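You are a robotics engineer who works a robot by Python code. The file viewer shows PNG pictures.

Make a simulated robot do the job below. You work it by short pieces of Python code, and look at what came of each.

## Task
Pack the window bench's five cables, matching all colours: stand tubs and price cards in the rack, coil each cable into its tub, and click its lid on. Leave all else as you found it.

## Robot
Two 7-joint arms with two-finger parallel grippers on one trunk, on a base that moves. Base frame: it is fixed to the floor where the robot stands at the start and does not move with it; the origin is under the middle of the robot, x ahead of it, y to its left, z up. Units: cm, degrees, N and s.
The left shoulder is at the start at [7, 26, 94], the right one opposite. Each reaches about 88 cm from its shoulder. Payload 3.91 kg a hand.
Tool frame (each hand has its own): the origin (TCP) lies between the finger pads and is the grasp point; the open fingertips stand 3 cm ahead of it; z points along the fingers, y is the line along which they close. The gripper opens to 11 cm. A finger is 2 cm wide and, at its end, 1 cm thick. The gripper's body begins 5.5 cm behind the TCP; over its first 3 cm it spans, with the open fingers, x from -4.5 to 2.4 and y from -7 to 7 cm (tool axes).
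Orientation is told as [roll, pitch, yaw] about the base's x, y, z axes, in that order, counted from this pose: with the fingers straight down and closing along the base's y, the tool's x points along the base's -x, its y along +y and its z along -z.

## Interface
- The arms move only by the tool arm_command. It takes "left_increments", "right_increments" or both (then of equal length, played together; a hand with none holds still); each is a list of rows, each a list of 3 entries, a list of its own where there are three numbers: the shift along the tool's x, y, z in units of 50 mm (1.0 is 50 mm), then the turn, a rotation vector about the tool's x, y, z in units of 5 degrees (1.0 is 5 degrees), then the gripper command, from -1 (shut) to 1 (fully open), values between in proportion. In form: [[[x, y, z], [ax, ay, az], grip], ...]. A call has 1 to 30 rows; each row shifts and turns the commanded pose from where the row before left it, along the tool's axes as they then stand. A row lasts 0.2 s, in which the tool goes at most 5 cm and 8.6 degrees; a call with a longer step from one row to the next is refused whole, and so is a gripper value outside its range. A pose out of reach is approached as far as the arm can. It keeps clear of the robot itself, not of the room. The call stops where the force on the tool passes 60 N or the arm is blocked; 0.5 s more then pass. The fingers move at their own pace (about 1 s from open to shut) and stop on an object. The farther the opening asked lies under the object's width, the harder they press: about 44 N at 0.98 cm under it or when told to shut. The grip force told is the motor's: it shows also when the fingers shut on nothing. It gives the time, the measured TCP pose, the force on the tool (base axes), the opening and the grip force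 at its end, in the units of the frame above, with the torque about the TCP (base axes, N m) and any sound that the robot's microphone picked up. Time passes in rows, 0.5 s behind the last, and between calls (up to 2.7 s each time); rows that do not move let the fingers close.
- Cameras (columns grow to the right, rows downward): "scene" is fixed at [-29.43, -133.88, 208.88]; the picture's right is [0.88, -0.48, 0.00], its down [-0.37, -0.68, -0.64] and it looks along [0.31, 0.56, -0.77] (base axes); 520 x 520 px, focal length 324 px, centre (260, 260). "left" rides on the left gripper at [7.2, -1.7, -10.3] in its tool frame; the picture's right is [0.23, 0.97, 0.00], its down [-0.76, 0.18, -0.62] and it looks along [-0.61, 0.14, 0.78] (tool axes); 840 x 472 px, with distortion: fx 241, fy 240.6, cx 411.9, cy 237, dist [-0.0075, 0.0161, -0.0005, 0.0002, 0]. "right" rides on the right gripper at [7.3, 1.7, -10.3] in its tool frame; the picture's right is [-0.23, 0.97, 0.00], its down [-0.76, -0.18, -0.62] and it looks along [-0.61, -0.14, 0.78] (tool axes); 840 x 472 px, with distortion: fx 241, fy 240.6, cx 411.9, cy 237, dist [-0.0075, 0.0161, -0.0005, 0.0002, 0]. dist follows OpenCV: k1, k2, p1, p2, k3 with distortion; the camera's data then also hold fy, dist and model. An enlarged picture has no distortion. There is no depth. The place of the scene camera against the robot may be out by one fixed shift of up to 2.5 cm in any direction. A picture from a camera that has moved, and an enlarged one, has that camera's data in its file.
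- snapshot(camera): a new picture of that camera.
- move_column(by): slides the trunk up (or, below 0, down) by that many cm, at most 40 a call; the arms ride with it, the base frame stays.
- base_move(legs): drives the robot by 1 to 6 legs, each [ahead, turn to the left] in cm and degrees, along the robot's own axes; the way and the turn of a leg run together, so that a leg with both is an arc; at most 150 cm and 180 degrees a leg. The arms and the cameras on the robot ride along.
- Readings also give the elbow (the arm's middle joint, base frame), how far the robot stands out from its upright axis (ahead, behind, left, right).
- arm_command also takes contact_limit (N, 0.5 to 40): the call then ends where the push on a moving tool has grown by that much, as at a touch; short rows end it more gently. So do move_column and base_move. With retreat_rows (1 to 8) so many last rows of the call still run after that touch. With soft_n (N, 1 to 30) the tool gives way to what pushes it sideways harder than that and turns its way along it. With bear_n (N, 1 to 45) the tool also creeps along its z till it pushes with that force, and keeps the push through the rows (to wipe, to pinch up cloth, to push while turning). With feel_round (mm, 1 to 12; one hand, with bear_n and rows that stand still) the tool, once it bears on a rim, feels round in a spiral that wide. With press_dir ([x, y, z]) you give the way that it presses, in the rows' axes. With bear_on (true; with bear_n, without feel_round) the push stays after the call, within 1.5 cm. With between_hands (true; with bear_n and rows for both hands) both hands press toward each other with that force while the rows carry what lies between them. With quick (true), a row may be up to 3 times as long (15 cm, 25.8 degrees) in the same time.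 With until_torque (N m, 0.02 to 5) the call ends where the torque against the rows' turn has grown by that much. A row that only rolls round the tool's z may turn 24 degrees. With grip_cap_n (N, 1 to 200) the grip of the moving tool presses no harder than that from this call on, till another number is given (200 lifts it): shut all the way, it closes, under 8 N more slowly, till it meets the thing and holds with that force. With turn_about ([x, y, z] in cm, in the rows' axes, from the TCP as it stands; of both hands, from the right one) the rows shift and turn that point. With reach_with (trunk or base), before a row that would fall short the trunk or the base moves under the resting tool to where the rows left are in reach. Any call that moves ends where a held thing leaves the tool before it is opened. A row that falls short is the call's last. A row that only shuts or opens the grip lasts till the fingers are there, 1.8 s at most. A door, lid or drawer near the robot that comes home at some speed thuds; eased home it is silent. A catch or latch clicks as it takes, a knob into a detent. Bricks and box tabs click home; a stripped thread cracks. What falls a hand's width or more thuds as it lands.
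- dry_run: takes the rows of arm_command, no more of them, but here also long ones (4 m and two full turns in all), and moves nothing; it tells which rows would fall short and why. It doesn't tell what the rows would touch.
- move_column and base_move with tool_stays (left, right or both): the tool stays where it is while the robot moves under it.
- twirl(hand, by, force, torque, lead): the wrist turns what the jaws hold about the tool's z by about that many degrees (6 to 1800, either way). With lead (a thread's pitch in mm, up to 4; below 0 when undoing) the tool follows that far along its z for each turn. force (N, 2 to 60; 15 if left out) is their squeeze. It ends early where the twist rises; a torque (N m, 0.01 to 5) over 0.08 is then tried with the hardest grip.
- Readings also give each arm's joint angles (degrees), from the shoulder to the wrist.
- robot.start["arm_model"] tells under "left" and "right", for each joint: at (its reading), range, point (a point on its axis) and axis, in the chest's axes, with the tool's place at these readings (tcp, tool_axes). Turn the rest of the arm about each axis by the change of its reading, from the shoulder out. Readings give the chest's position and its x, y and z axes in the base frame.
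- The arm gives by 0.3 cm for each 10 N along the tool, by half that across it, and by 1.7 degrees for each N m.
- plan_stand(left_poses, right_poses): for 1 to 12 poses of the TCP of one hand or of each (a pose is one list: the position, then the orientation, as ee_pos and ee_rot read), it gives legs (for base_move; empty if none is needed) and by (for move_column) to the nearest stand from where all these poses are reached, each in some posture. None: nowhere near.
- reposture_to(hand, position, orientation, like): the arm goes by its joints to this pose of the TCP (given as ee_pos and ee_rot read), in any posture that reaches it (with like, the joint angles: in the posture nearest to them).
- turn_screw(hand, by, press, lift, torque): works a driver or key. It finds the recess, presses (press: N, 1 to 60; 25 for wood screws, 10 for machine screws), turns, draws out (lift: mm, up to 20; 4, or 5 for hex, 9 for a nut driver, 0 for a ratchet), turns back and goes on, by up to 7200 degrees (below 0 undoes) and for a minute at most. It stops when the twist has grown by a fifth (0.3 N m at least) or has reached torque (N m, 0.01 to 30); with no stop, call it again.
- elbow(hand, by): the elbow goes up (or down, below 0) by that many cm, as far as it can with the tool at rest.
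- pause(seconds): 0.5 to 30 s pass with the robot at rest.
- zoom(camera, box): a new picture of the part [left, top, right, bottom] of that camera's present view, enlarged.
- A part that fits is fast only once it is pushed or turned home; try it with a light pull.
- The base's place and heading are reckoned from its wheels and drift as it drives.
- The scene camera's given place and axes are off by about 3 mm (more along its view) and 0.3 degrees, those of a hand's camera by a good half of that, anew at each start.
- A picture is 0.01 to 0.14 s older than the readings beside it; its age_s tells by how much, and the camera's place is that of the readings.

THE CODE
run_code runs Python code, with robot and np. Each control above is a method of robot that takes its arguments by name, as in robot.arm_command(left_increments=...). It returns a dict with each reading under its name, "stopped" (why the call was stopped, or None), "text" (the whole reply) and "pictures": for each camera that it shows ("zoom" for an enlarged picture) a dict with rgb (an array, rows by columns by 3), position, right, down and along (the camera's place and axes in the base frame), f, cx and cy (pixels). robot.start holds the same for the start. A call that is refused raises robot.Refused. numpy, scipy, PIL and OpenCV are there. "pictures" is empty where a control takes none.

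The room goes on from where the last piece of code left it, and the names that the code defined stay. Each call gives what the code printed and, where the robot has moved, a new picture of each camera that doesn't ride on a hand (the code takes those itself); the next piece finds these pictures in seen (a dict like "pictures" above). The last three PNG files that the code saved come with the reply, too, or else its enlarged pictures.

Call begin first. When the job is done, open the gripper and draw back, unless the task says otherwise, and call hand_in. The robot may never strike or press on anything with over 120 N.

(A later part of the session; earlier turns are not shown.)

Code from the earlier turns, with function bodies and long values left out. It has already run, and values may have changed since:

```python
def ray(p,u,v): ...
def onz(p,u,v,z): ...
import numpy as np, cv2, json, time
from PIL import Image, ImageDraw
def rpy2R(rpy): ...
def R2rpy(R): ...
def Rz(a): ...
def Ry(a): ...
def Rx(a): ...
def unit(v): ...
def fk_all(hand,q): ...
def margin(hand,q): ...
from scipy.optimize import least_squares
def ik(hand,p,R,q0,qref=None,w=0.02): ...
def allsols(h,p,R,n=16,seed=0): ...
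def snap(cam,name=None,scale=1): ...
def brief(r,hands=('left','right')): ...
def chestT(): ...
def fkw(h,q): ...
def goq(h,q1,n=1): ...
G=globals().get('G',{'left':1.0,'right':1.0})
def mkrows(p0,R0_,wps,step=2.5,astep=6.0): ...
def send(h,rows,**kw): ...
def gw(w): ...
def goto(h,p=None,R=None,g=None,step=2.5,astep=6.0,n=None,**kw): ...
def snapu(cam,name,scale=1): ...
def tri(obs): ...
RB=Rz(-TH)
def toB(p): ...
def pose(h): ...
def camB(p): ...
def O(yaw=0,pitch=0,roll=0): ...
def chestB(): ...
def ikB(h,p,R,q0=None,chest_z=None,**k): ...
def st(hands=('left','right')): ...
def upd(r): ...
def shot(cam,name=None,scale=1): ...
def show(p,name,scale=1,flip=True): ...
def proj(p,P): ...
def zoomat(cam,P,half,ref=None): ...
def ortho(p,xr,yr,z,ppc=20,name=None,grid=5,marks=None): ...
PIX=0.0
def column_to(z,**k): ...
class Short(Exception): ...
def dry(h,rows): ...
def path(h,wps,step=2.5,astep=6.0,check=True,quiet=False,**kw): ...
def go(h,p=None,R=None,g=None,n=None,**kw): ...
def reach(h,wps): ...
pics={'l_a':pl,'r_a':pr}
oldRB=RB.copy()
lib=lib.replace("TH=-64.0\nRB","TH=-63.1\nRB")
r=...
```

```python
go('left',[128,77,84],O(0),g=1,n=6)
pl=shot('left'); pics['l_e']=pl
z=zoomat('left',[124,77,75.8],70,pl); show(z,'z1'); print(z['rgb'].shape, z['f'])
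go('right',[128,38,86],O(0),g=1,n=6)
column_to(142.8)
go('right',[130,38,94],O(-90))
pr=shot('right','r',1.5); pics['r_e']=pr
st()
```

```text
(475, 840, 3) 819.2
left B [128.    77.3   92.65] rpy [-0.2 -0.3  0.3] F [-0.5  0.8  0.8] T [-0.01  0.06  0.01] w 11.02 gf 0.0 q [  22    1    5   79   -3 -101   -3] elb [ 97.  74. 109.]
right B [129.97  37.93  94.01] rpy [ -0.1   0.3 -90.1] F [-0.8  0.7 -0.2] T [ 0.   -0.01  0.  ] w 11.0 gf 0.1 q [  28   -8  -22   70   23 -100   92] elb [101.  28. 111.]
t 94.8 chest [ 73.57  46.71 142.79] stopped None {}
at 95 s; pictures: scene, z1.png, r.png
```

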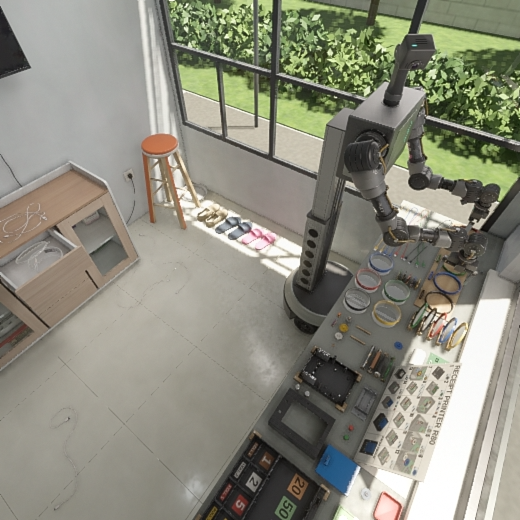

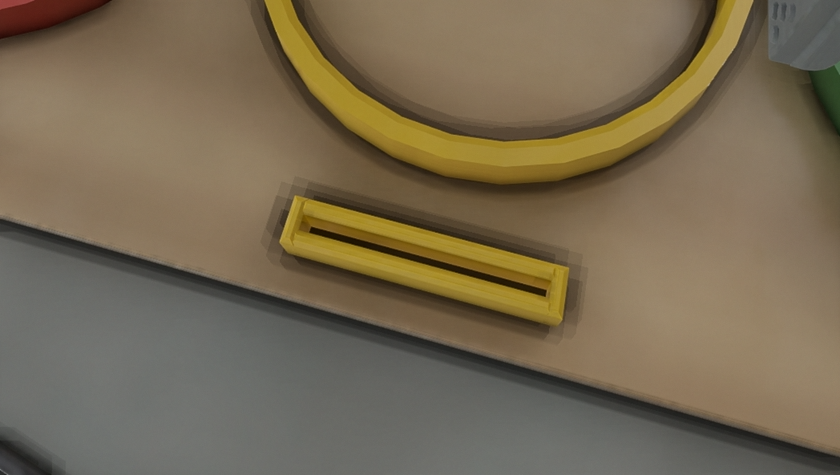

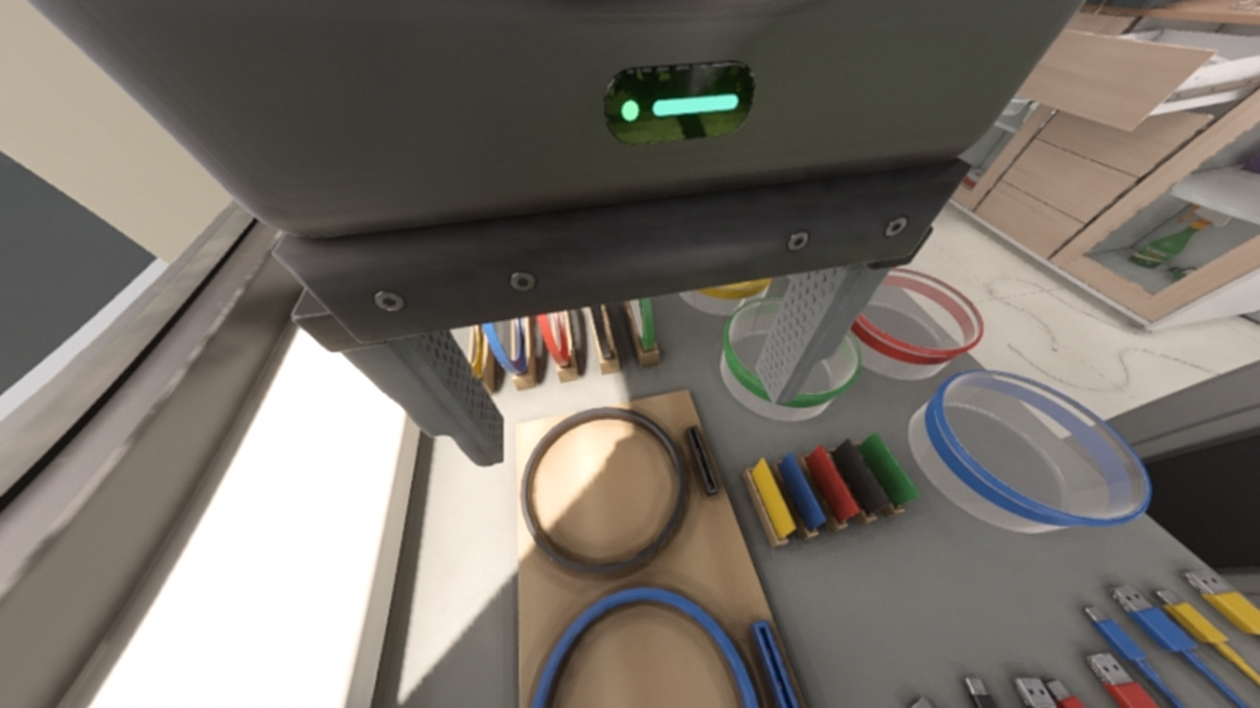

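```python
lib += r'''
def zoomat(cam,P,half,ref=None,name=None):
    if ref is None: ref=shot(cam)
    u,v=proj(ref,P)[0]; H,W=ref['rgb'].shape[:2]
    hv=half if cam=='scene' else half*472/840
    u=np.clip(u,half,W-half); v=np.clip(v,hv,H-hv)
    z=camB(robot.zoom(camera=cam,box=[int(u-half),int(v-hv),int(u+half),int(v+hv)])['pictures']['zoom'])
    if name: show(z,name,flip=(cam!='scene'))
    return z
'''
exec(lib)
pics['z_cards_side']=zoomat('right',[115.5,39.5,77],80,pr,'z1')
pics['z_blue_side']=zoomat('right',[99,42,77],100,pr,'z2')
go('right',[133,27,97],O(-90,-10))
pr=shot('right'); pics['r_f']=pr
pics['z_lids_side']=zoomat('right',[134,18,80],130,pr,'z3')
```

```text
at 96 s; pictures: scene, z1.png, z2.png, z3.png
```

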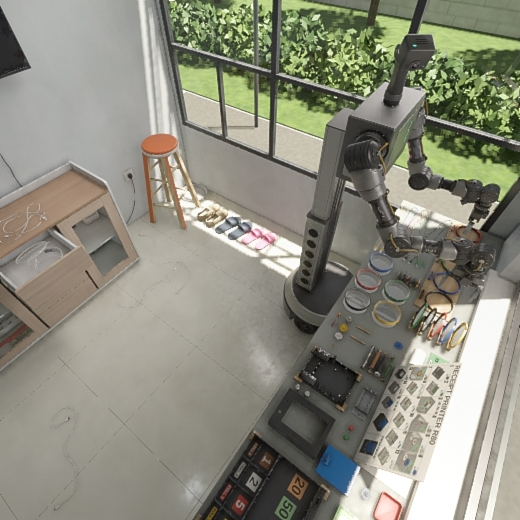

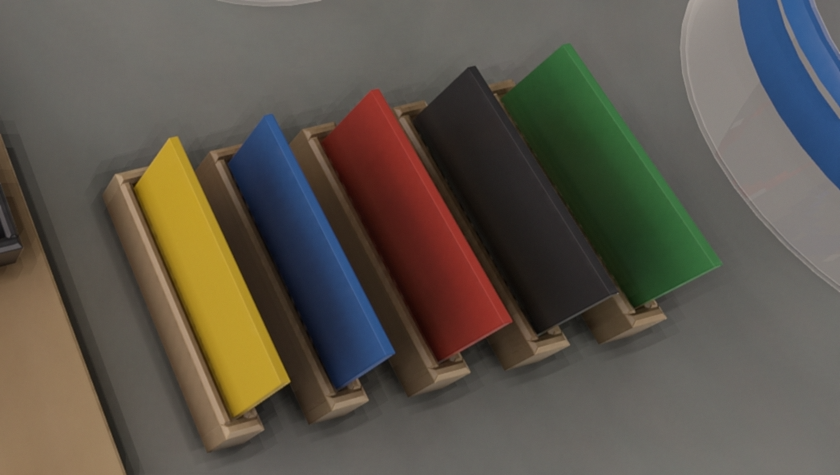

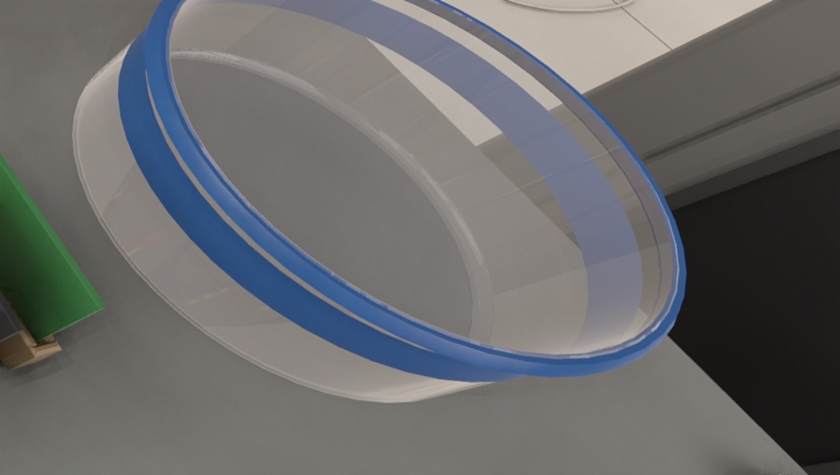

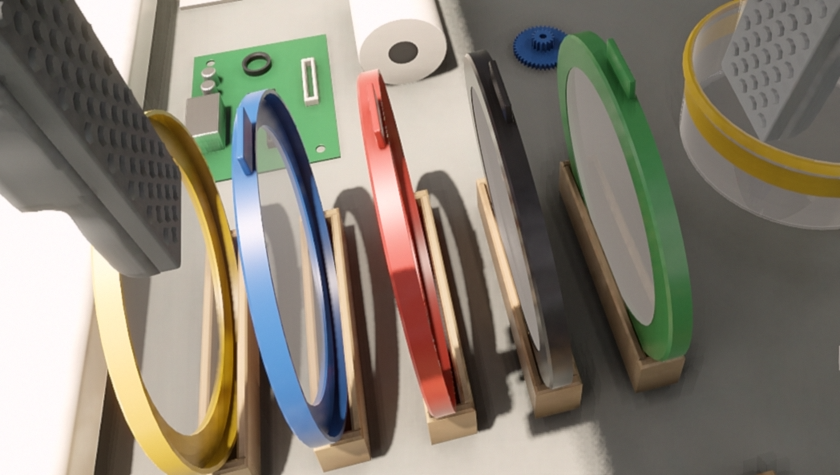

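```python
lib += r'''
from scipy.ndimage import map_coordinates, gaussian_filter1d
def cscore(rgb,col):
    a=rgb.astype(float)+8; r,g,b=a[...,0],a[...,1],a[...,2]; s=r+g+b
    if col=='red': return (r-g)/s*3
    if col=='green': return (g-r)/s*3
    if col=='blue': return (b-r)/s*3
    if col=='yellow': return (np.minimum(r,g*1.15)-b)/s*3
    if col=='black': return -np.log(s)
def sample(p,sc,P):
    uv=proj(p,P); H,W=sc.shape
    ok=np.isfinite(uv).all(1)&(uv[:,0]>1)&(uv[:,0]<W-2)&(uv[:,1]>1)&(uv[:,1]<H-2)
    uv=np.nan_to_num(uv)
    return map_coordinates(sc,[uv[:,1]-PIX,uv[:,0]-PIX],order=1,mode='nearest'),ok,uv
def rimfit(views,col,c,z,ro,ri,fix=(),win=(1.0,0.5,0.3),thr=0.12,verbose=True):
    par=dict(x=c[0],y=c[1],z=z,ro=ro,ri=ri); free=[k for k in par if k not in fix]
    scs=[cscore(p['rgb'],col) for p in views]
    for w in win:
        obs=[]
        for vi,(p,sc) in enumerate(zip(views,scs)):
            for th in np.radians(np.arange(0,360,4)):
                n=np.array([np.cos(th),np.sin(th),0]); C=np.array([par['x'],par['y'],par['z']])
                facing=(p['position']-(C+n*par['ro']))@n
                if facing<0: key,sg='ro',-1
                elif facing>1: key,sg='ri',1
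                else: continue
                rr=par[key]+np.linspace(-w-.15,w+.15,61); v,ok,uv=sample(p,sc,C+rr[:,None]*n)
                if not ok.all(): continue
                k=max(1,int(round(0.1/(rr[1]-rr[0])))); d=np.zeros(61); d[k:-k]=sg*(v[2*k:]-v[:-2*k]); d=gaussian_filter1d(d,1.0)
                i=d.argmax()
                if d[i]<thr or i<=k or i>=60-k: continue
                o,dd=ray(p,*uv[i]); obs.append((key=='ro',*o,*dd,vi))
        A=np.array(obs,float)
        def res(x):
            q=dict(par); q.update(zip(free,x)); t=(q['z']-A[:,3])/A[:,6]; P=A[:,1:3]+t[:,None]*A[:,4:6]
            return np.hypot(P[:,0]-q['x'],P[:,1]-q['y'])-np.where(A[:,0]>0,q['ro'],q['ri'])
        s=least_squares(res,[par[k] for k in free],loss='cauchy',f_scale=0.06); par.update(zip(free,s.x))
    if verbose: print(col,{k:round(float(v),2) for k,v in par.items()},'n',np.bincount(A[:,7].astype(int)),'med',np.median(np.abs(s.fun)).round(3))
    return par
'''
exec(lib)
ortho(pics['r_a'],(88,120),(0,54),79.3,20,'o1',grid=2)
ortho(pics['r_b'],(96,124),(0,54),79.3,20,'o2',grid=2)
ortho(pics['r_c'],(96,124),(10,64),79.3,20,'o3',grid=2)
```

```text
at 96 s; pictures: o1.png, o2.png, o3.png
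```

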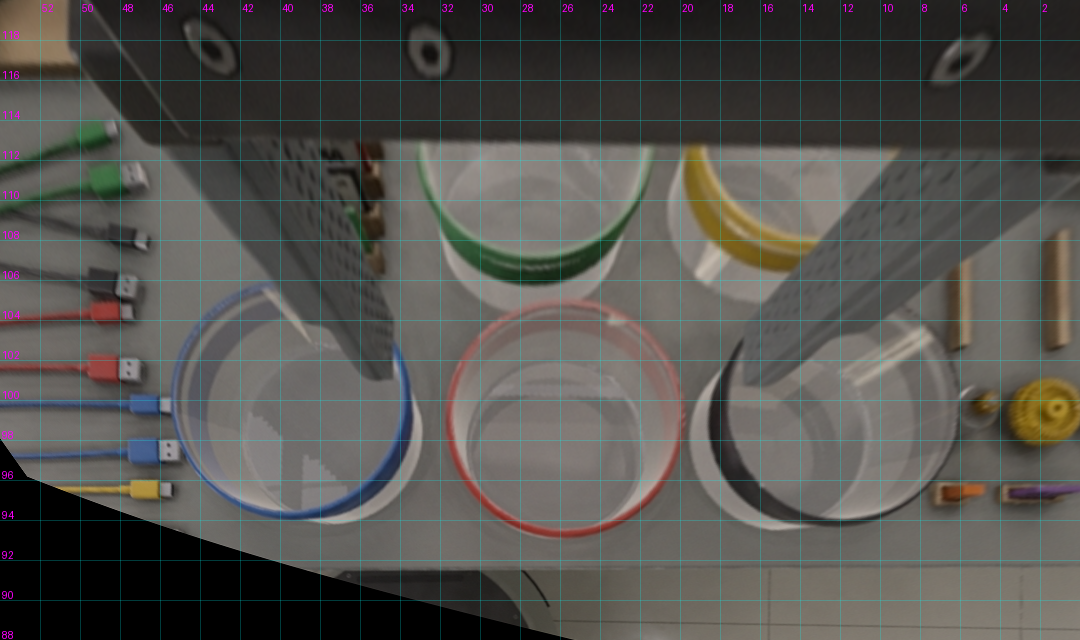

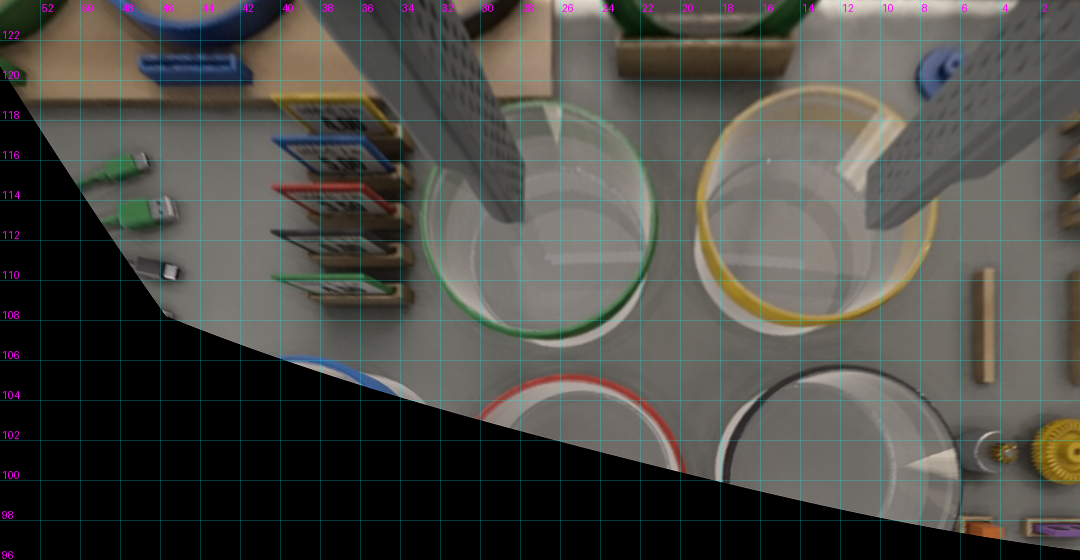

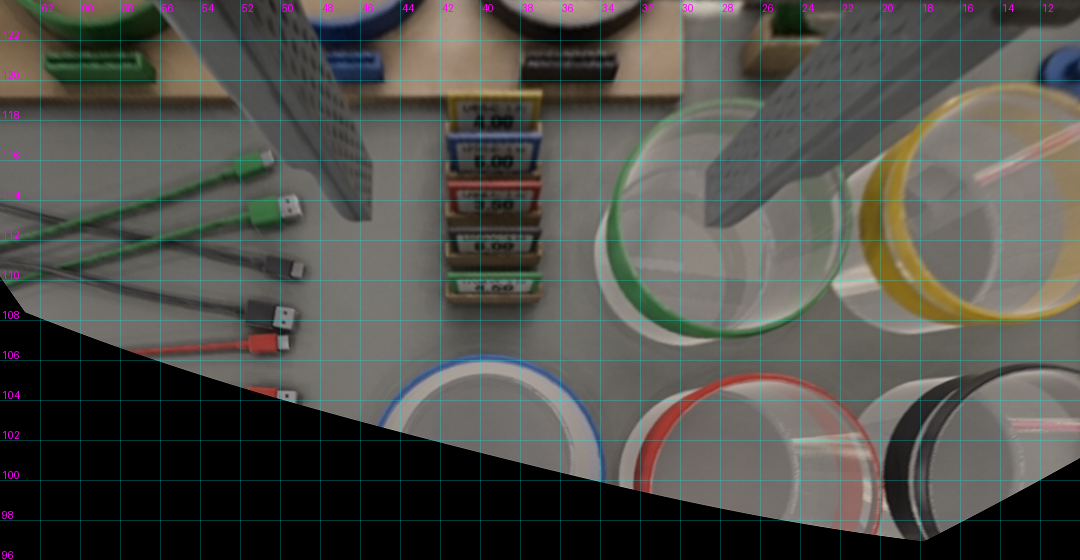

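```python
COLS=['red','yellow','green','blue','black']
tub0={'blue':(100.2,39.6),'red':(99.2,25.8),'black':(99.8,12.2),'green':(113.0,27.3),'yellow':(113.7,13.3)}
TUB={}
V=[pics[k] for k in ('r_a','r_b','r_c','r_d','r_e')]
for c in COLS:
    TUB[c]=rimfit(V,c,tub0[c],79.0,6.0,5.7,win=(0.6,0.4,0.25))
ring0={'red':(132.2,91),'yellow':(132.2,76.9),'green':(132.2,62.8),'blue':(132.2,48.8),'black':(132.2,34.8)}
V2=[pics[k] for k in ('l_c','l_e','r_d','r_e','r_f')]
RING={}
for c in COLS:
    RING[c]=rimfit(V2,c,ring0[c],75.9,6.5,6.0,win=(0.6,0.4,0.25))
th=np.radians(np.arange(0,360,6))
circ=lambda x,y,r:np.c_[x+r*np.cos(th),y+r*np.sin(th)]
ortho(pics['l_c'],(120,142),(54,100),RING['yellow']['z'],25,'o1',grid=2,marks=[circ(RING[c]['x'],RING[c]['y'],RING[c][k]) for c in COLS for k in ('ro','ri')]);
```

```text
red {'x': 99.22, 'y': 25.7, 'z': 79.13, 'ro': 6.05, 'ri': 5.76} n [80 31 47  0 39] med 0.032
yellow {'x': 113.93, 'y': 13.1, 'z': 79.19, 'ro': 6.05, 'ri': 5.74} n [20 60 79 65 12] med 0.052
green {'x': 113.2, 'y': 27.19, 'z': 78.98, 'ro': 6.03, 'ri': 5.78} n [32 62 50 55 44] med 0.053
blue {'x': 100.2, 'y': 39.71, 'z': 79.25, 'ro': 6.04, 'ri': 5.82} n [70  1 40  0 67] med 0.037
black {'x': 99.78, 'y': 11.75, 'z': 79.22, 'ro': 5.99, 'ri': 5.78} n [53 46 40  0  5] med 0.029
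red {'x': 131.95, 'y': 90.95, 'z': 75.94, 'ro': 6.53, 'ri': 5.85} n [73 74] med 0.049
yellow {'x': 132.06, 'y': 76.85, 'z': 75.86, 'ro': 6.66, 'ri': 5.76} n [86 85 35] med 0.04
green {'x': 131.97, 'y': 62.71, 'z': 76.06, 'ro': 6.44, 'ri': 5.9} n [72 57 88] med 0.044
blue {'x': 132.03, 'y': 48.75, 'z': 76.06, 'ro': 6.43, 'ri': 5.87} n [77 39 72 40] med 0.044
black {'x': 131.92, 'y': 34.58, 'z': 75.98, 'ro': 6.21, 'ri': 6.13} n [ 9  0 89 74 40] med 0.056
at 96 s; pictures: o1.png
```

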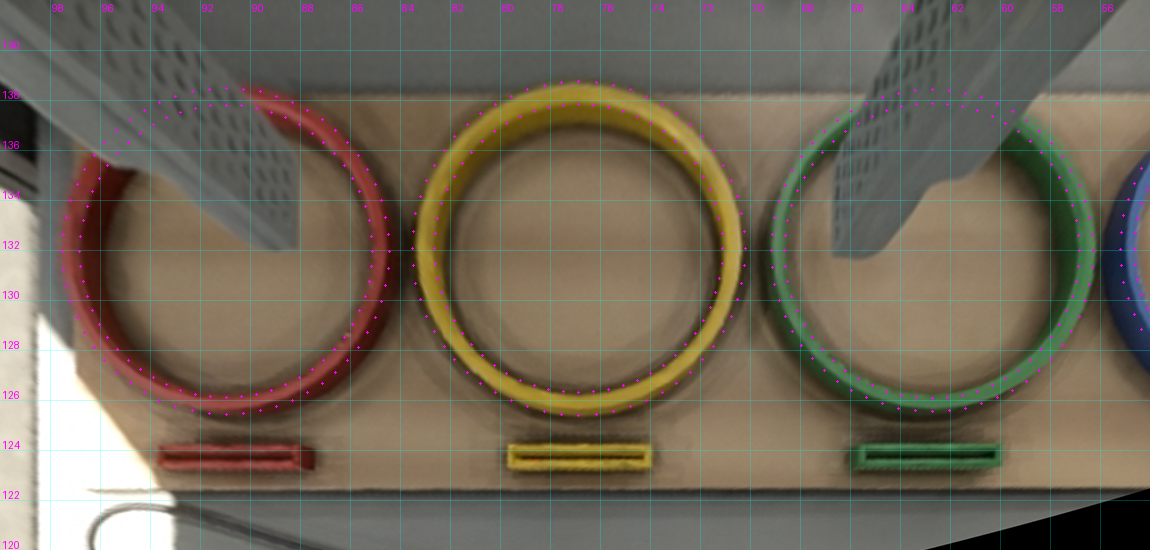

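```python
RY={'red':90.9,'yellow':76.83,'green':62.74,'blue':48.68,'black':34.6}; RX=132.0
path('right',[([120,30,94],O(-90),gw(3.2)),([100,14,88],O(-90))])
column_to(137)
t=TUB['black']
go('right',[t['x']-5.85,t['y'],84.5],O(-90))
st()
pr=shot('right','r',1.5)
print(rimfit([pr],'black',(t['x'],t['y']),79.2,6.03,5.77,fix=('z',)))
for c in ('black','blue'):
    for h,yaw in (('right',-90),('left',90)):
        print(c,h,[ (lambda s:(round(s[1],1),margin(h,s[0]).min().round(0),s[0][1].round(0)))(ikB(h,P,O(yaw))) for P in ([TUB[c]['x']-5.85,TUB[c]['y'],80],[TUB[c]['x']-5.85,TUB[c]['y'],87.5],[RX-5.85,RY[c],87.5],[RX-5.85,RY[c],80.8])])
```

```text
path right stopped: None err [-0.01  0.41 -0.05] 0.2
left B [127.97  77.23  87.  ] rpy [-0.2 -0.3  0.3] F [-0.4 -0.  -0.1] T [-0.02 -0.02  0.  ] w 11.02 gf 0.1 q [  22    1    6   79   -5 -101   -2] elb [ 97.  74. 103.]
right B [94.03 11.72 84.59] rpy [  0.2  -0.1 -90. ] F [-0.9  0.5  0.3] T [-0.04  0.02  0.  ] w 3.2 gf 0.0 q [-29   0  10 126  34 -98  48] elb [ 65.  20. 103.]
t 102.3 chest [ 73.51  46.73 137.04] stopped None {}
black {'x': 99.87, 'y': 11.75, 'z': 79.2, 'ro': 5.95, 'ri': 5.7} n [74] med 0.017
{'x': np.float64(99.87199267394438), 'y': np.float64(11.74937145053736), 'z': 79.2, 'ro': np.float64(5.948635970533299), 'ri': np.float64(5.7043074330559)}
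black right [(np.float64(0.0), np.float64(17.0), np.float64(-5.0)), (np.float64(0.0), np.float64(4.0), np.float64(12.0)), (np.float64(0.0), np.float64(5.0), np.float64(-3.0)), (np.float64(0.0), np.float64(16.0), np.float64(-7.0))]
black left [(np.float64(7.7), np.float64(0.0), np.float64(-23.0)), (np.float64(7.2), np.float64(0.0), np.float64(-23.0)), (np.float64(0.8), np.float64(0.0), np.float64(-23.0)), (np.float64(1.8), np.float64(0.0), np.float64(-23.0))]
blue right [(np.float64(0.0), np.float64(13.0), np.float64(16.0)), (np.float64(0.0), np.float64(0.0), np.float64(14.0)), (np.float64(0.0), np.float64(7.0), np.float64(-16.0)), (np.float64(0.0), np.float64(7.0), np.float64(-16.0))]
blue left [(np.float64(0.0), np.float64(12.0), np.float64(-4.0)), (np.float64(0.1), np.float64(0.0), np.float64(-3.0)), (np.float64(0.0), np.float64(9.0), np.float64(-14.0)), (np.float64(0.0), np.float64(9.0), np.float64(-14.0))]
at 102 s; pictures: scene, r.png
```

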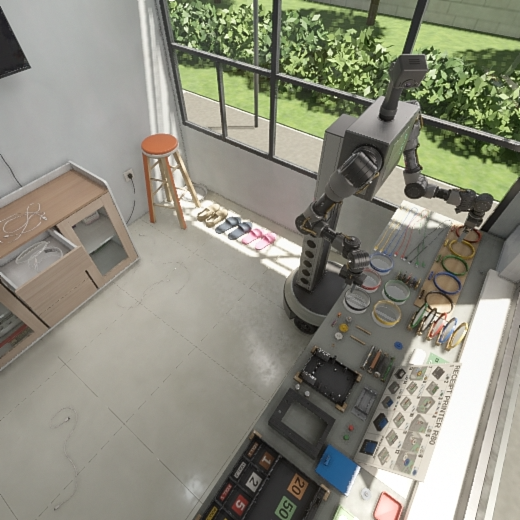

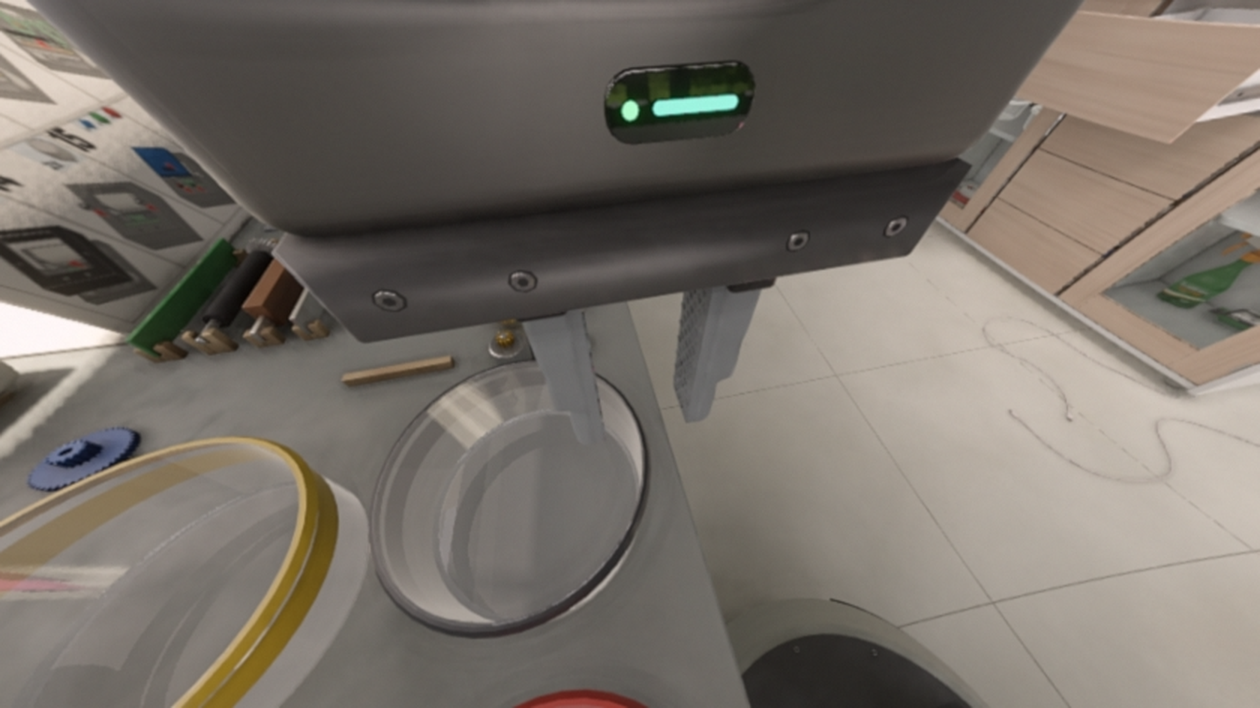

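```python
lib += r'''
def grip(h,g,cap=None,n=1):
    kw={} if cap is None else {'grip_cap_n':cap}
    return send(h,[[[0,0,0],[0,0,0],float(g)]]*n,**kw)
def settle(h,p,R,tol=0.08):
    p1,R1=pose(h)
    if np.linalg.norm(p1-np.array(p))>tol: go(h,p,R,quiet=True)
'''
exec(lib)
go('right',[99.85-5.82,11.75,80.0],O(-90),step=1.0,contact_limit=6); st('right')
grip('right',-1,cap=25,n=3); st('right')
go('right',[99.85-5.82,11.75,87.5],O(-90),step=1.0); st('right')
pr=shot('right','r',1.5)
p,R=pose('right')
print(rimfit([pr],'black',(p[0]+5.82,p[1]),p[2]-0.8,5.95,5.7,fix=('z',)))
```

```text
right B [93.98 11.82 80.07] rpy [ -0.2   0.4 -90.1] F [ 0.1 -0.3  0. ] T [-0.02  0.02  0.03] w 3.2 gf 0.1 q [-26  -8  16 117  36 -91  36] elb [ 67.  25. 102.]
t 104.5 chest [ 73.55  46.74 137.04] stopped None {}
right B [93.96 11.79 80.23] rpy [  0.2  -0.1 -90.2] F [-0.8 -1.2  2.3] T [ 0.01 -0.27 -0.02] w 0.64 gf 38.4 q [-26  -8  16 118  37 -91  37] elb [ 67.  25. 102.]
t 106.5 chest [ 73.52  46.73 137.04] stopped None {}
right B [94.04 11.82 87.23] rpy [ -0.5   0.  -90.1] F [-0.8 -0.5  0.3] T [-0.   -0.02  0.01] w 0.63 gf 37.4 q [ -30    4    8  131   32 -104   55] elb [ 65.  17. 103.]
t 108.6 chest [ 73.54  46.73 137.04] stopped None {}
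black {'x': 99.37, 'y': 11.6, 'z': 86.43, 'ro': 5.59, 'ri': 5.73} n [51] med 0.074
{'x': np.float64(99.37380846031654), 'y': np.float64(11.599807848676537), 'z': np.float64(86.42999999999999), 'ro': np.float64(5.5929381987412325), 'ri': np.float64(5.730478429371827)}
at 109 s; pictures: scene, r.png
```

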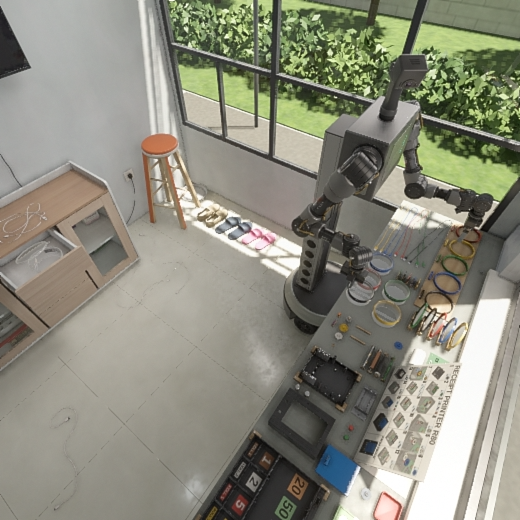

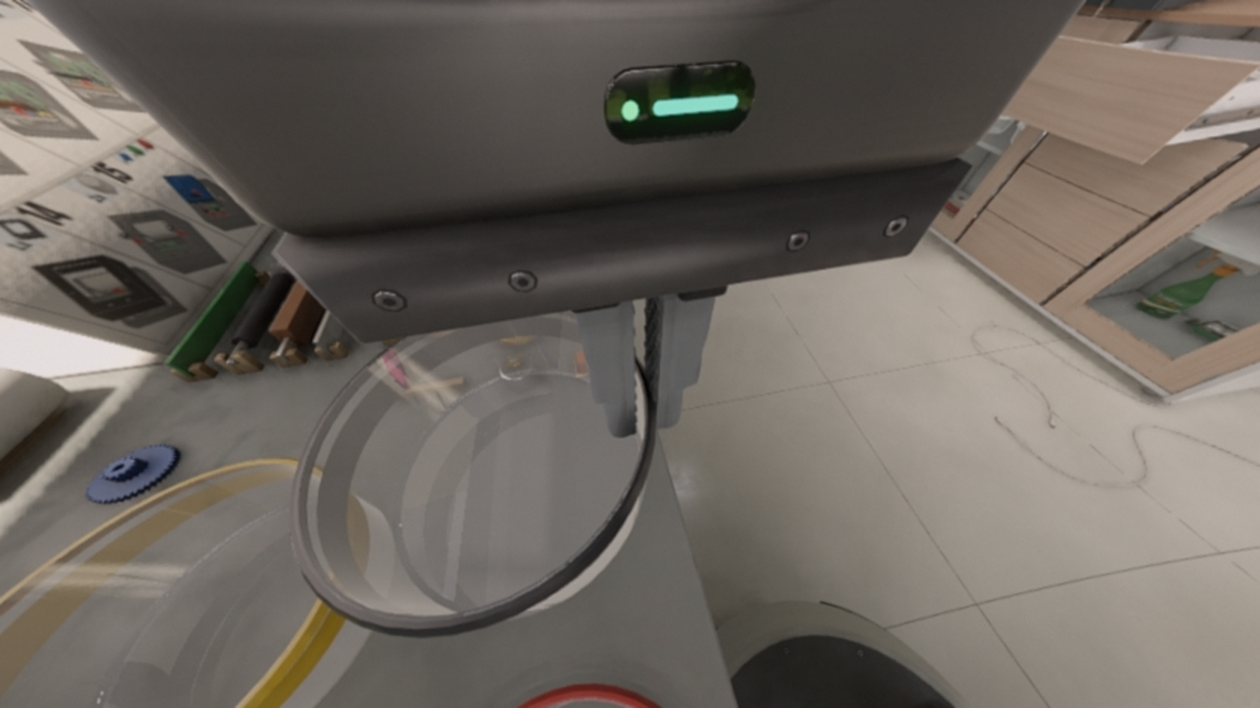

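```python
lib += r'''
def frame_n(n):
    n=unit(n); a=np.array([1.,0,0]) if abs(n[0])<0.9 else np.array([0,1.,0]); e1=unit(a-n*(a@n)); return e1,np.cross(n,e1),n
def circ3(C,n,r,k=90):
    e1,e2,n=frame_n(n); t=np.linspace(0,2*np.pi,k,endpoint=False); return np.array(C)+r*(np.outer(np.cos(t),e1)+np.outer(np.sin(t),e2))
def fit3(views,col,C,n,ro,ri,win=(1.0,0.6,0.3),thr=0.12,mask=None,freer=False,verbose=True,near=True):
    C=np.array(C,float); n=unit(n); scs=[cscore(p['rgb'],col) for p in views]
    for w in win:
        e1,e2,n=frame_n(n); obs=[]
        for vi,(p,sc) in enumerate(zip(views,scs)):
            for th in np.radians(np.arange(0,360,3)):
                m=e1*np.cos(th)+e2*np.sin(th); facing=(p['position']-(C+m*ro))@m
                if facing<0 or near=='outer': r0,sg,kk=ro,-1,1
                elif facing>1 and near: r0,sg,kk=ri,1,0
                else: continue
                rr=r0+np.linspace(-w-.15,w+.15,61); v,ok,uv=sample(p,sc,C+rr[:,None]*m)
                if not ok.all(): continue
                if mask is not None and mask(C+r0*m,p): continue
                k=max(1,int(round(0.08/(rr[1]-rr[0])))); d=np.zeros(61); d[k:-k]=sg*(v[2*k:]-v[:-2*k]); d=gaussian_filter1d(d,1.0)
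                i=d.argmax()
                if d[i]<thr or i<=k or i>=60-k: continue
                o,dd=ray(p,*uv[i]); obs.append((kk,*o,*dd,vi,*uv[i]))
        A=np.array(obs,float)
        def res(x):
            c=C+x[:3]; nn=unit(n+x[3]*e1+x[4]*e2); t=((c-A[:,1:4])@nn)/(A[:,4:7]@nn); P=A[:,1:4]+t[:,None]*A[:,4:7]
            return np.linalg.norm(P-c,axis=1)-np.where(A[:,0]>0,ro,ri)-(x[5] if freer else 0)
        s=least_squares(res,np.zeros(6 if freer else 5),loss='cauchy',f_scale=0.05)
        C=C+s.x[:3]; n=unit(n+s.x[3]*e1+s.x[4]*e2)
        if freer: ro+=s.x[5]; ri+=s.x[5]
    if verbose: print(col,'C',C,'n',n.round(3),'tilt',np.degrees(np.arccos(abs(n[2]))).round(1),'ro',round(ro,2),'N',np.bincount(A[:,7].astype(int)),'med',np.median(np.abs(s.fun)).round(3))
    return C,n,A
def overlay(p,sets,name,scale=1.5,flip=True,uvs=None):
    a=p['rgb']; H,W=a.shape[:2]
    I=Image.fromarray((a[::-1,::-1] if flip else a).copy()).resize((int(W*scale),int(H*scale)),Image.LANCZOS); d=ImageDraw.Draw(I)
    cs=[(255,0,255),(0,255,255),(255,128,0),(0,255,0),(255,255,255)]
    allp=[proj(p,P) for P in sets]+([uvs] if uvs is not None else [])
    for k,uv in enumerate(allp):
        for u,v in uv:
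            if not np.isfinite(u): continue
            u,v=u-PIX,v-PIX
            if flip: u,v=W-1-u,H-1-v
            u=(u+.5)*scale; v=(v+.5)*scale; d.ellipse([u-1.2,v-1.2,u+1.2,v+1.2],fill=cs[k%5])
    I.save(name+'.png')
'''
exec(lib)
zz=zoomat('right',[p[0]+5.8,p[1],p[2]-1.3],210,pr)
C,n,A=fit3([zz],'black',[p[0]+5.8,p[1],p[2]-1.3],[0.09,0,1],5.98,5.72)
overlay(zz,[circ3(C,n,5.98),circ3(C-5.2*n,n,5.5)],'z1',uvs=A[:,8:10])
print(C-p)
```

```text
black C [99.76 11.65 85.86] n [0.07 0.07 1.  ] tilt 5.3 ro 5.98 N [62] med 0.031
[ 5.72 -0.17 -1.37]
at 109 s; pictures: z1.png
```

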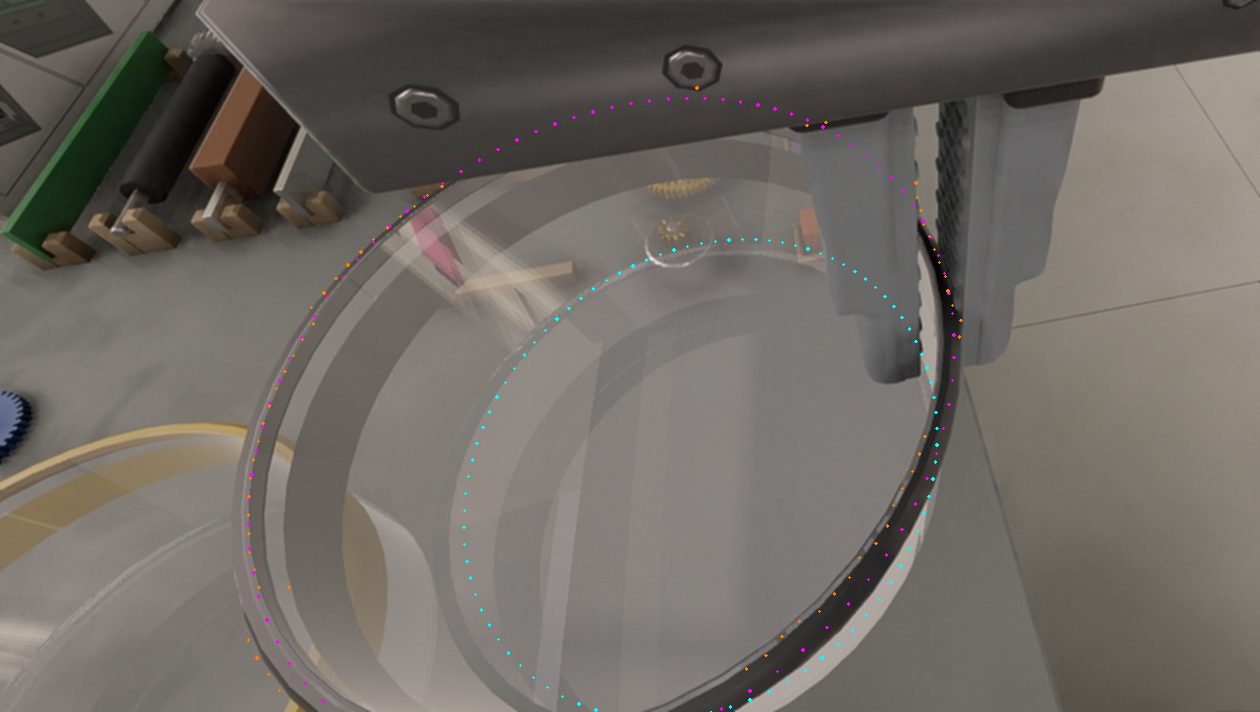

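```python
lib += r'''
def unshow(p,pts,scale=1.0,flip=True):
    H,W=p['rgb'].shape[:2]; a=np.array(pts,float).reshape(-1,2); a=(a+.5)/scale-.5
    if flip: a=np.c_[W-1-a[:,0],H-1-a[:,1]]
    return a+PIX
def fitman(obs,C,n):
    """obs: list of (pic, uv array, radius, depth along n)"""
    e1,e2,n=frame_n(n); L=[]
    for p,uv,r,dz in obs:
        for u,v in uv:
            o,d=ray(p,u,v); L.append((*o,*d,r,dz))
    A=np.array(L)
    def res(x):
        nn=unit(n+x[3]*e1+x[4]*e2); c=np.array(C)+x[:3]+A[:,7:8]*nn; t=((c-A[:,:3])@nn)/(A[:,3:6]@nn); P=A[:,:3]+t[:,None]*A[:,3:6]
        return np.linalg.norm(P-c,axis=1)-A[:,6]
    s=least_squares(res,np.zeros(5),loss='soft_l1',f_scale=0.05); x=s.x
    return np.array(C)+x[:3], unit(n+x[3]*e1+x[4]*e2), s.fun
'''
exec(lib)
C,n,e=fitman([(zz,unshow(zz,[(232,560),(240,470),(272,375),(326,290),(398,210),(242,620),(268,680),(960,335),(952,290),(937,255)],1.5),6.0,-0.05),
 (zz,unshow(zz,[(925,438),(913,470),(903,498),(888,527),(877,543),(855,575),(835,595),(820,612),(783,637),(747,668)],1.5),5.72,0)],C,n)
print(C-p,n,np.degrees(np.arcsin(n[:2])),e)
overlay(zz,[circ3(C,n,6.0),circ3(C-5.0*n,n,5.45)],'z1')
```

```text
[ 5.73  0.01 -1.04] [0.08 0.05 1.  ] [4.49 2.81] [ 0.   -0.03 -0.02 -0.03  0.07  0.02  0.04  0.04 -0.   -0.1  -0.01 -0.01  0.03  0.04  0.02  0.03 -0.01 -0.   -0.1  -0.07]
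at 109 s; pictures: z1.png
```

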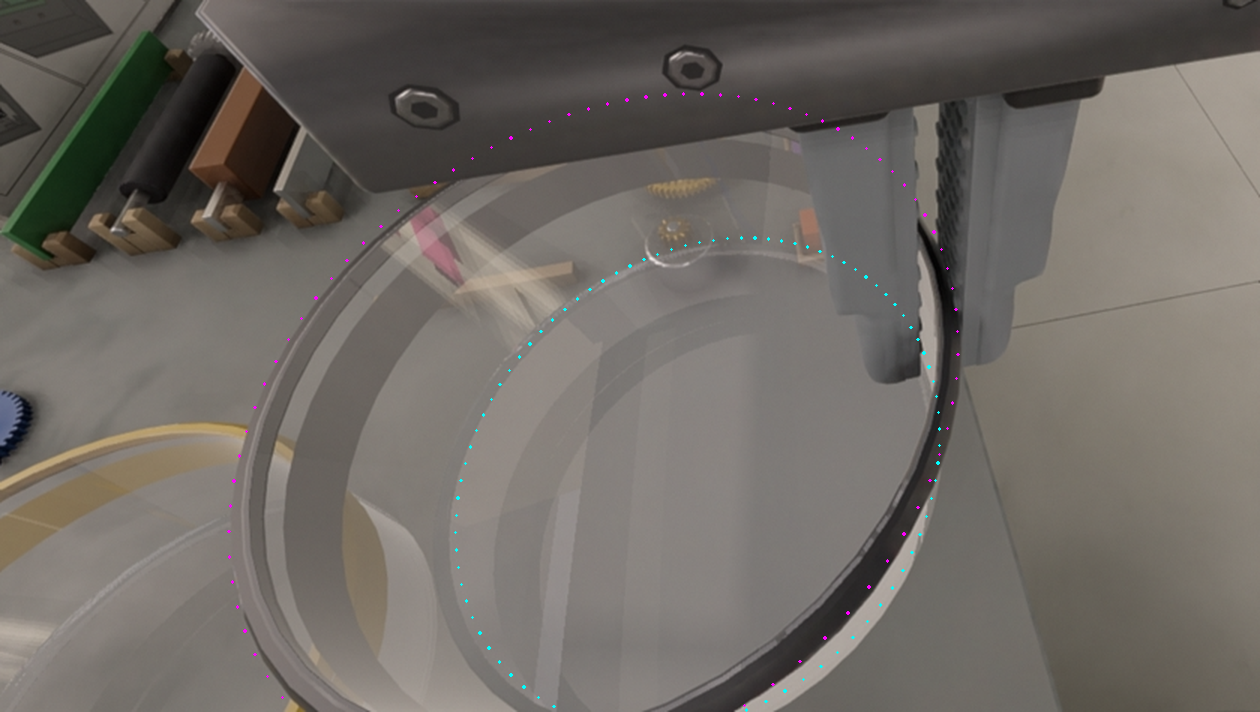

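```python
Rt=Ry(-3.5)@O(-90)
path('right',[([96,30,87.5],Rt),([104,34.6,87.5],Rt),([RX-5.85,34.6,87.5],Rt),([RX-5.85,34.6,83.0],Rt)],step=2.0)
settle('right',[RX-5.85,34.6,83.0],Rt); st('right')
pr=shot('right'); p,R=pose('right')
zz=zoomat('right',[RX,34.6,78],230,pr)
overlay(zz,[circ3([RX,34.6,76.0],[0,0,1],6.3),circ3([RX,34.6,77.1],[0,0,1],5.5),circ3([RX,34.6,82.1],[0,0,1],6.0)],'z1')
```

```text
right B [126.19  34.49  83.01] rpy [  3.4   0.1 -90.2] F [-0.2  0.7 -0.3] T [-0.    0.01  0.  ] w 0.63 gf 37.5 q [ 18  -4 -16  77  -1 -92 109] elb [ 95.  25. 102.]
t 115.4 chest [ 73.42  46.67 137.09] stopped None {}
at 115 s; pictures: scene, z1.png
```

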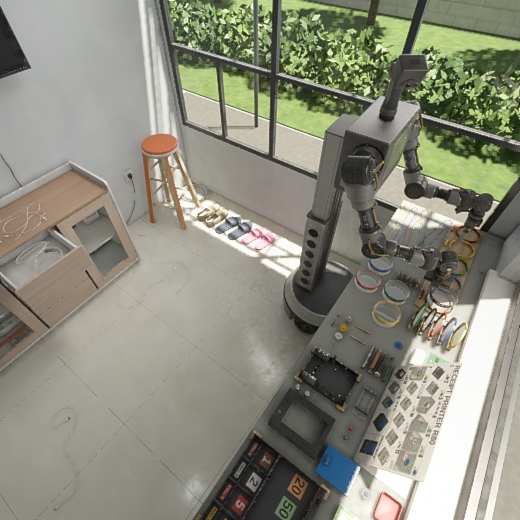

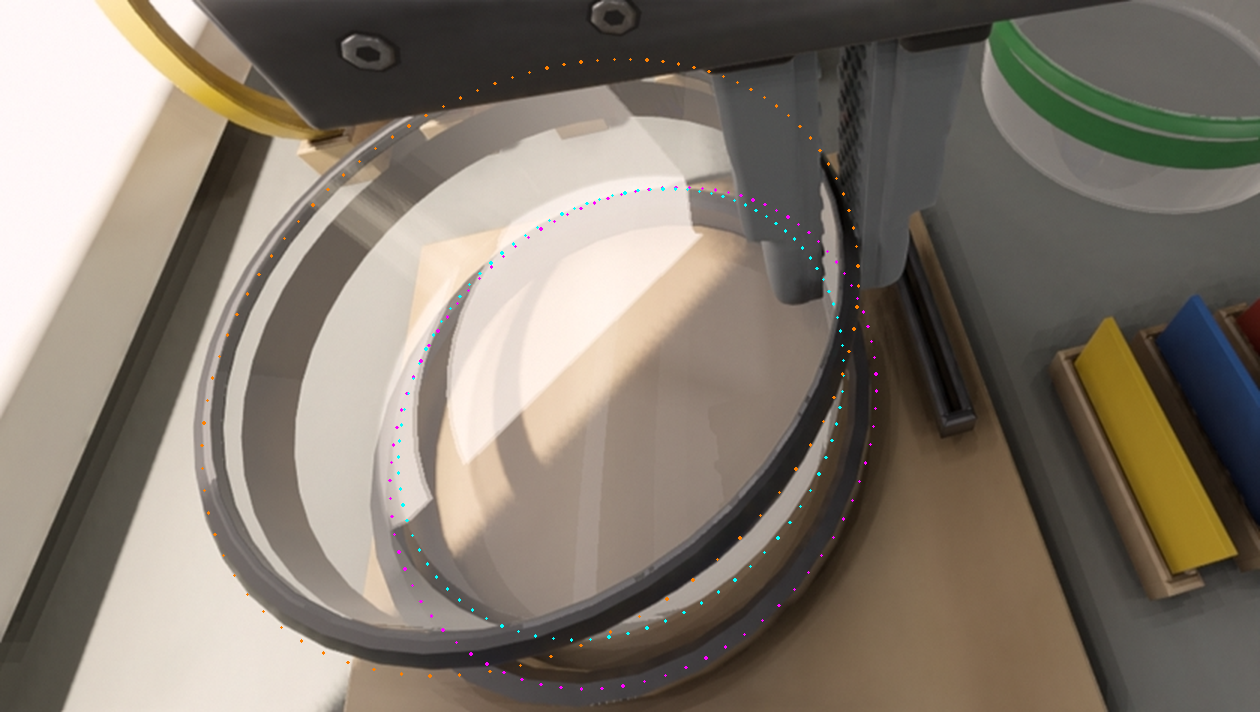

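```python
r=go('right',[RX-5.87,34.62,80.3],Rt,step=0.25,contact_limit=4); st('right')
```

```text
path right stopped: stopped in row 11 (right hand): the force on the tool changed by as much as was asked; the commanded pose now lies on the row's line, as far along as the tool got err [0.06 0.16 0.51] 0.2
right B [126.19  34.78  80.81] rpy [  3.4   0.1 -90.2] F [0.8 0.3 1.3] T [-0.01  0.03  0.01] w 0.63 gf 37.8 q [ 18  -5 -17  72   0 -88 109] elb [ 96.  25. 102.]
t 118.0 chest [ 73.38  46.67 137.09] stopped stopped in row 11 (right hand): the force on the tool changed by as much as was asked; the commanded pose now lies on the row's line, as far along as the tool got {}
at 118 s; pictures: scene
```

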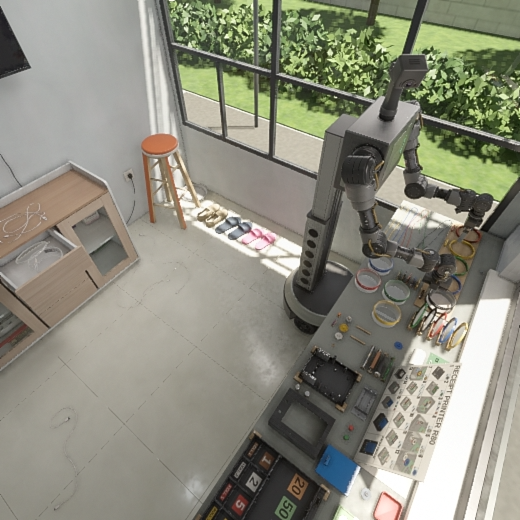

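```python
grip('right',gw(2.6),n=2)
go('right',[RX-6.1,34.7,85],Rt,step=1.5)
go('right',[RX-3,36,88],O(-90))
pr=shot('right','r',1.5); st('right')
rimfit([pr],'black',(RX,34.6),80.0,5.98,5.72,fix=('z',));
```

```text
right B [128.9   36.05  87.97] rpy [  0.2   0.  -90.2] F [0.  0.2 0.4] T [ 0.01 -0.04  0.02] w 2.64 gf 0.2 q [  25   -7  -15   75    1 -101  107] elb [ 99.  27. 105.]
t 120.7 chest [ 73.42  46.69 137.08] stopped None {}
black {'x': 131.89, 'y': 34.74, 'z': 80.0, 'ro': 6.01, 'ri': 6.23} n [72] med 0.021
at 121 s; pictures: scene, r.png
```

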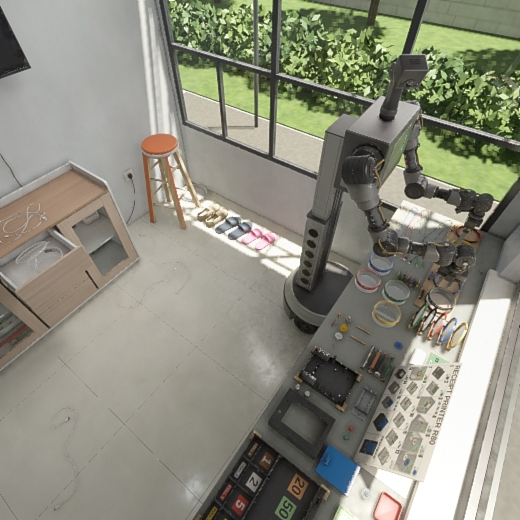

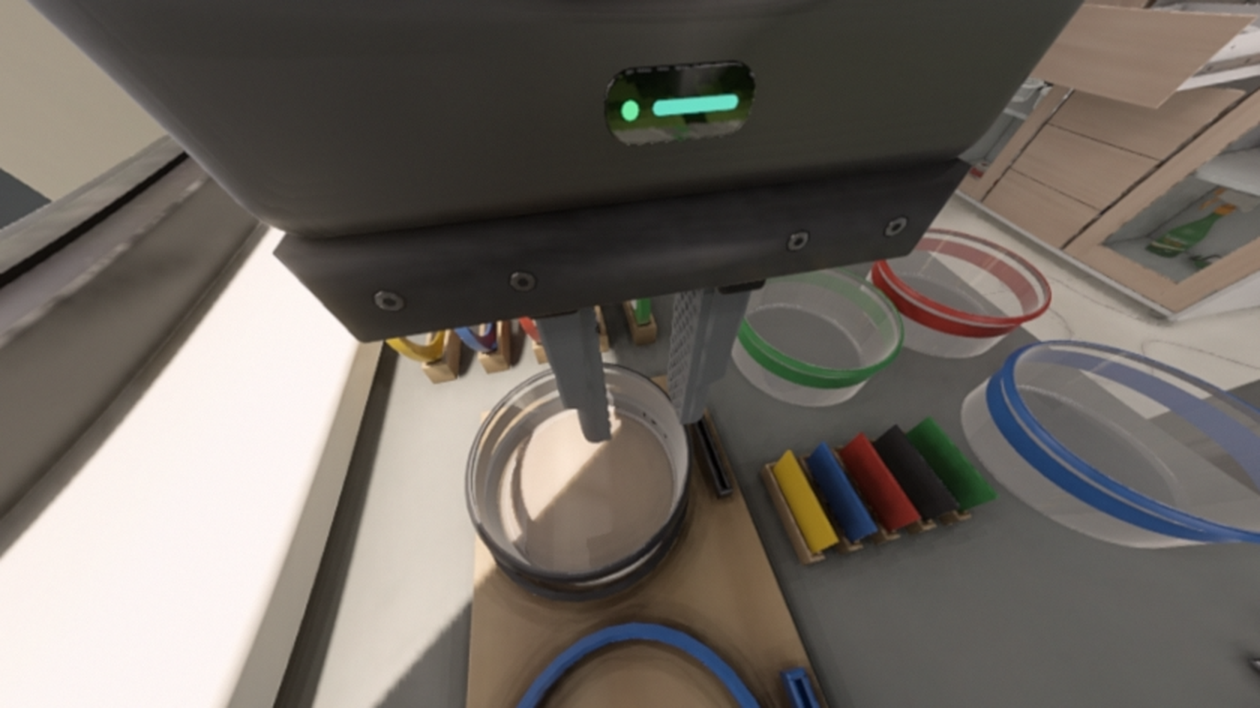

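```python
def chk(h,wps):
    p0,Rc=pose(h); rows=mkrows(p0,Rc,[(np.array(p,float),R,G[h]) for p,R in wps],1e3,170)
    ok,t=dry(h,rows); return ok,t[:220]
RtR=Ry(-3.5)@O(-90); RtL=Ry(-3.5)@O(90)
b=TUB['blue']
print(chk('right',[([110,36,87],RtR),([b['x']-5.85,b['y'],86],RtR),([b['x']-5.85,b['y'],80],RtR),([b['x']-5.85,b['y'],86.5],RtR),([110,46,87],RtR),([RX-5.85,48.7,87.3],RtR),([RX-5.85,48.7,80.6],RtR)]))
print(chk('left',[([115,70,87],RtL),([b['x']-5.85,b['y'],86],RtL),([b['x']-5.85,b['y'],80],RtL),([b['x']-5.85,b['y'],86.5],RtL),([110,46,87],RtL),([RX-5.85,48.7,87.3],RtL),([RX-5.85,48.7,80.6],RtL)]))
print(chk('left',[([115,70,87],RtL),([RX-5.85,90.9,87.3],RtL),([RX-5.85,90.9,80.6],RtL)]))
```

```text
(False, "right hand would fall short: row 6, 7 (row 6: the arm would meet the robot's body; short by 7.2 cm and 0.0 degrees; another posture of the arm reaches the last pose; with reach_with the robot looks for a place from which")
(False, "left hand would fall short: row 6, 7 (row 6: the arm would meet the robot's body; short by 8.6 cm and 0.0 degrees; another posture of the arm reaches the last pose; with reach_with the robot looks for a place from which ")
(True, 'every row is in reach')
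at 121 s; pictures: scene
```

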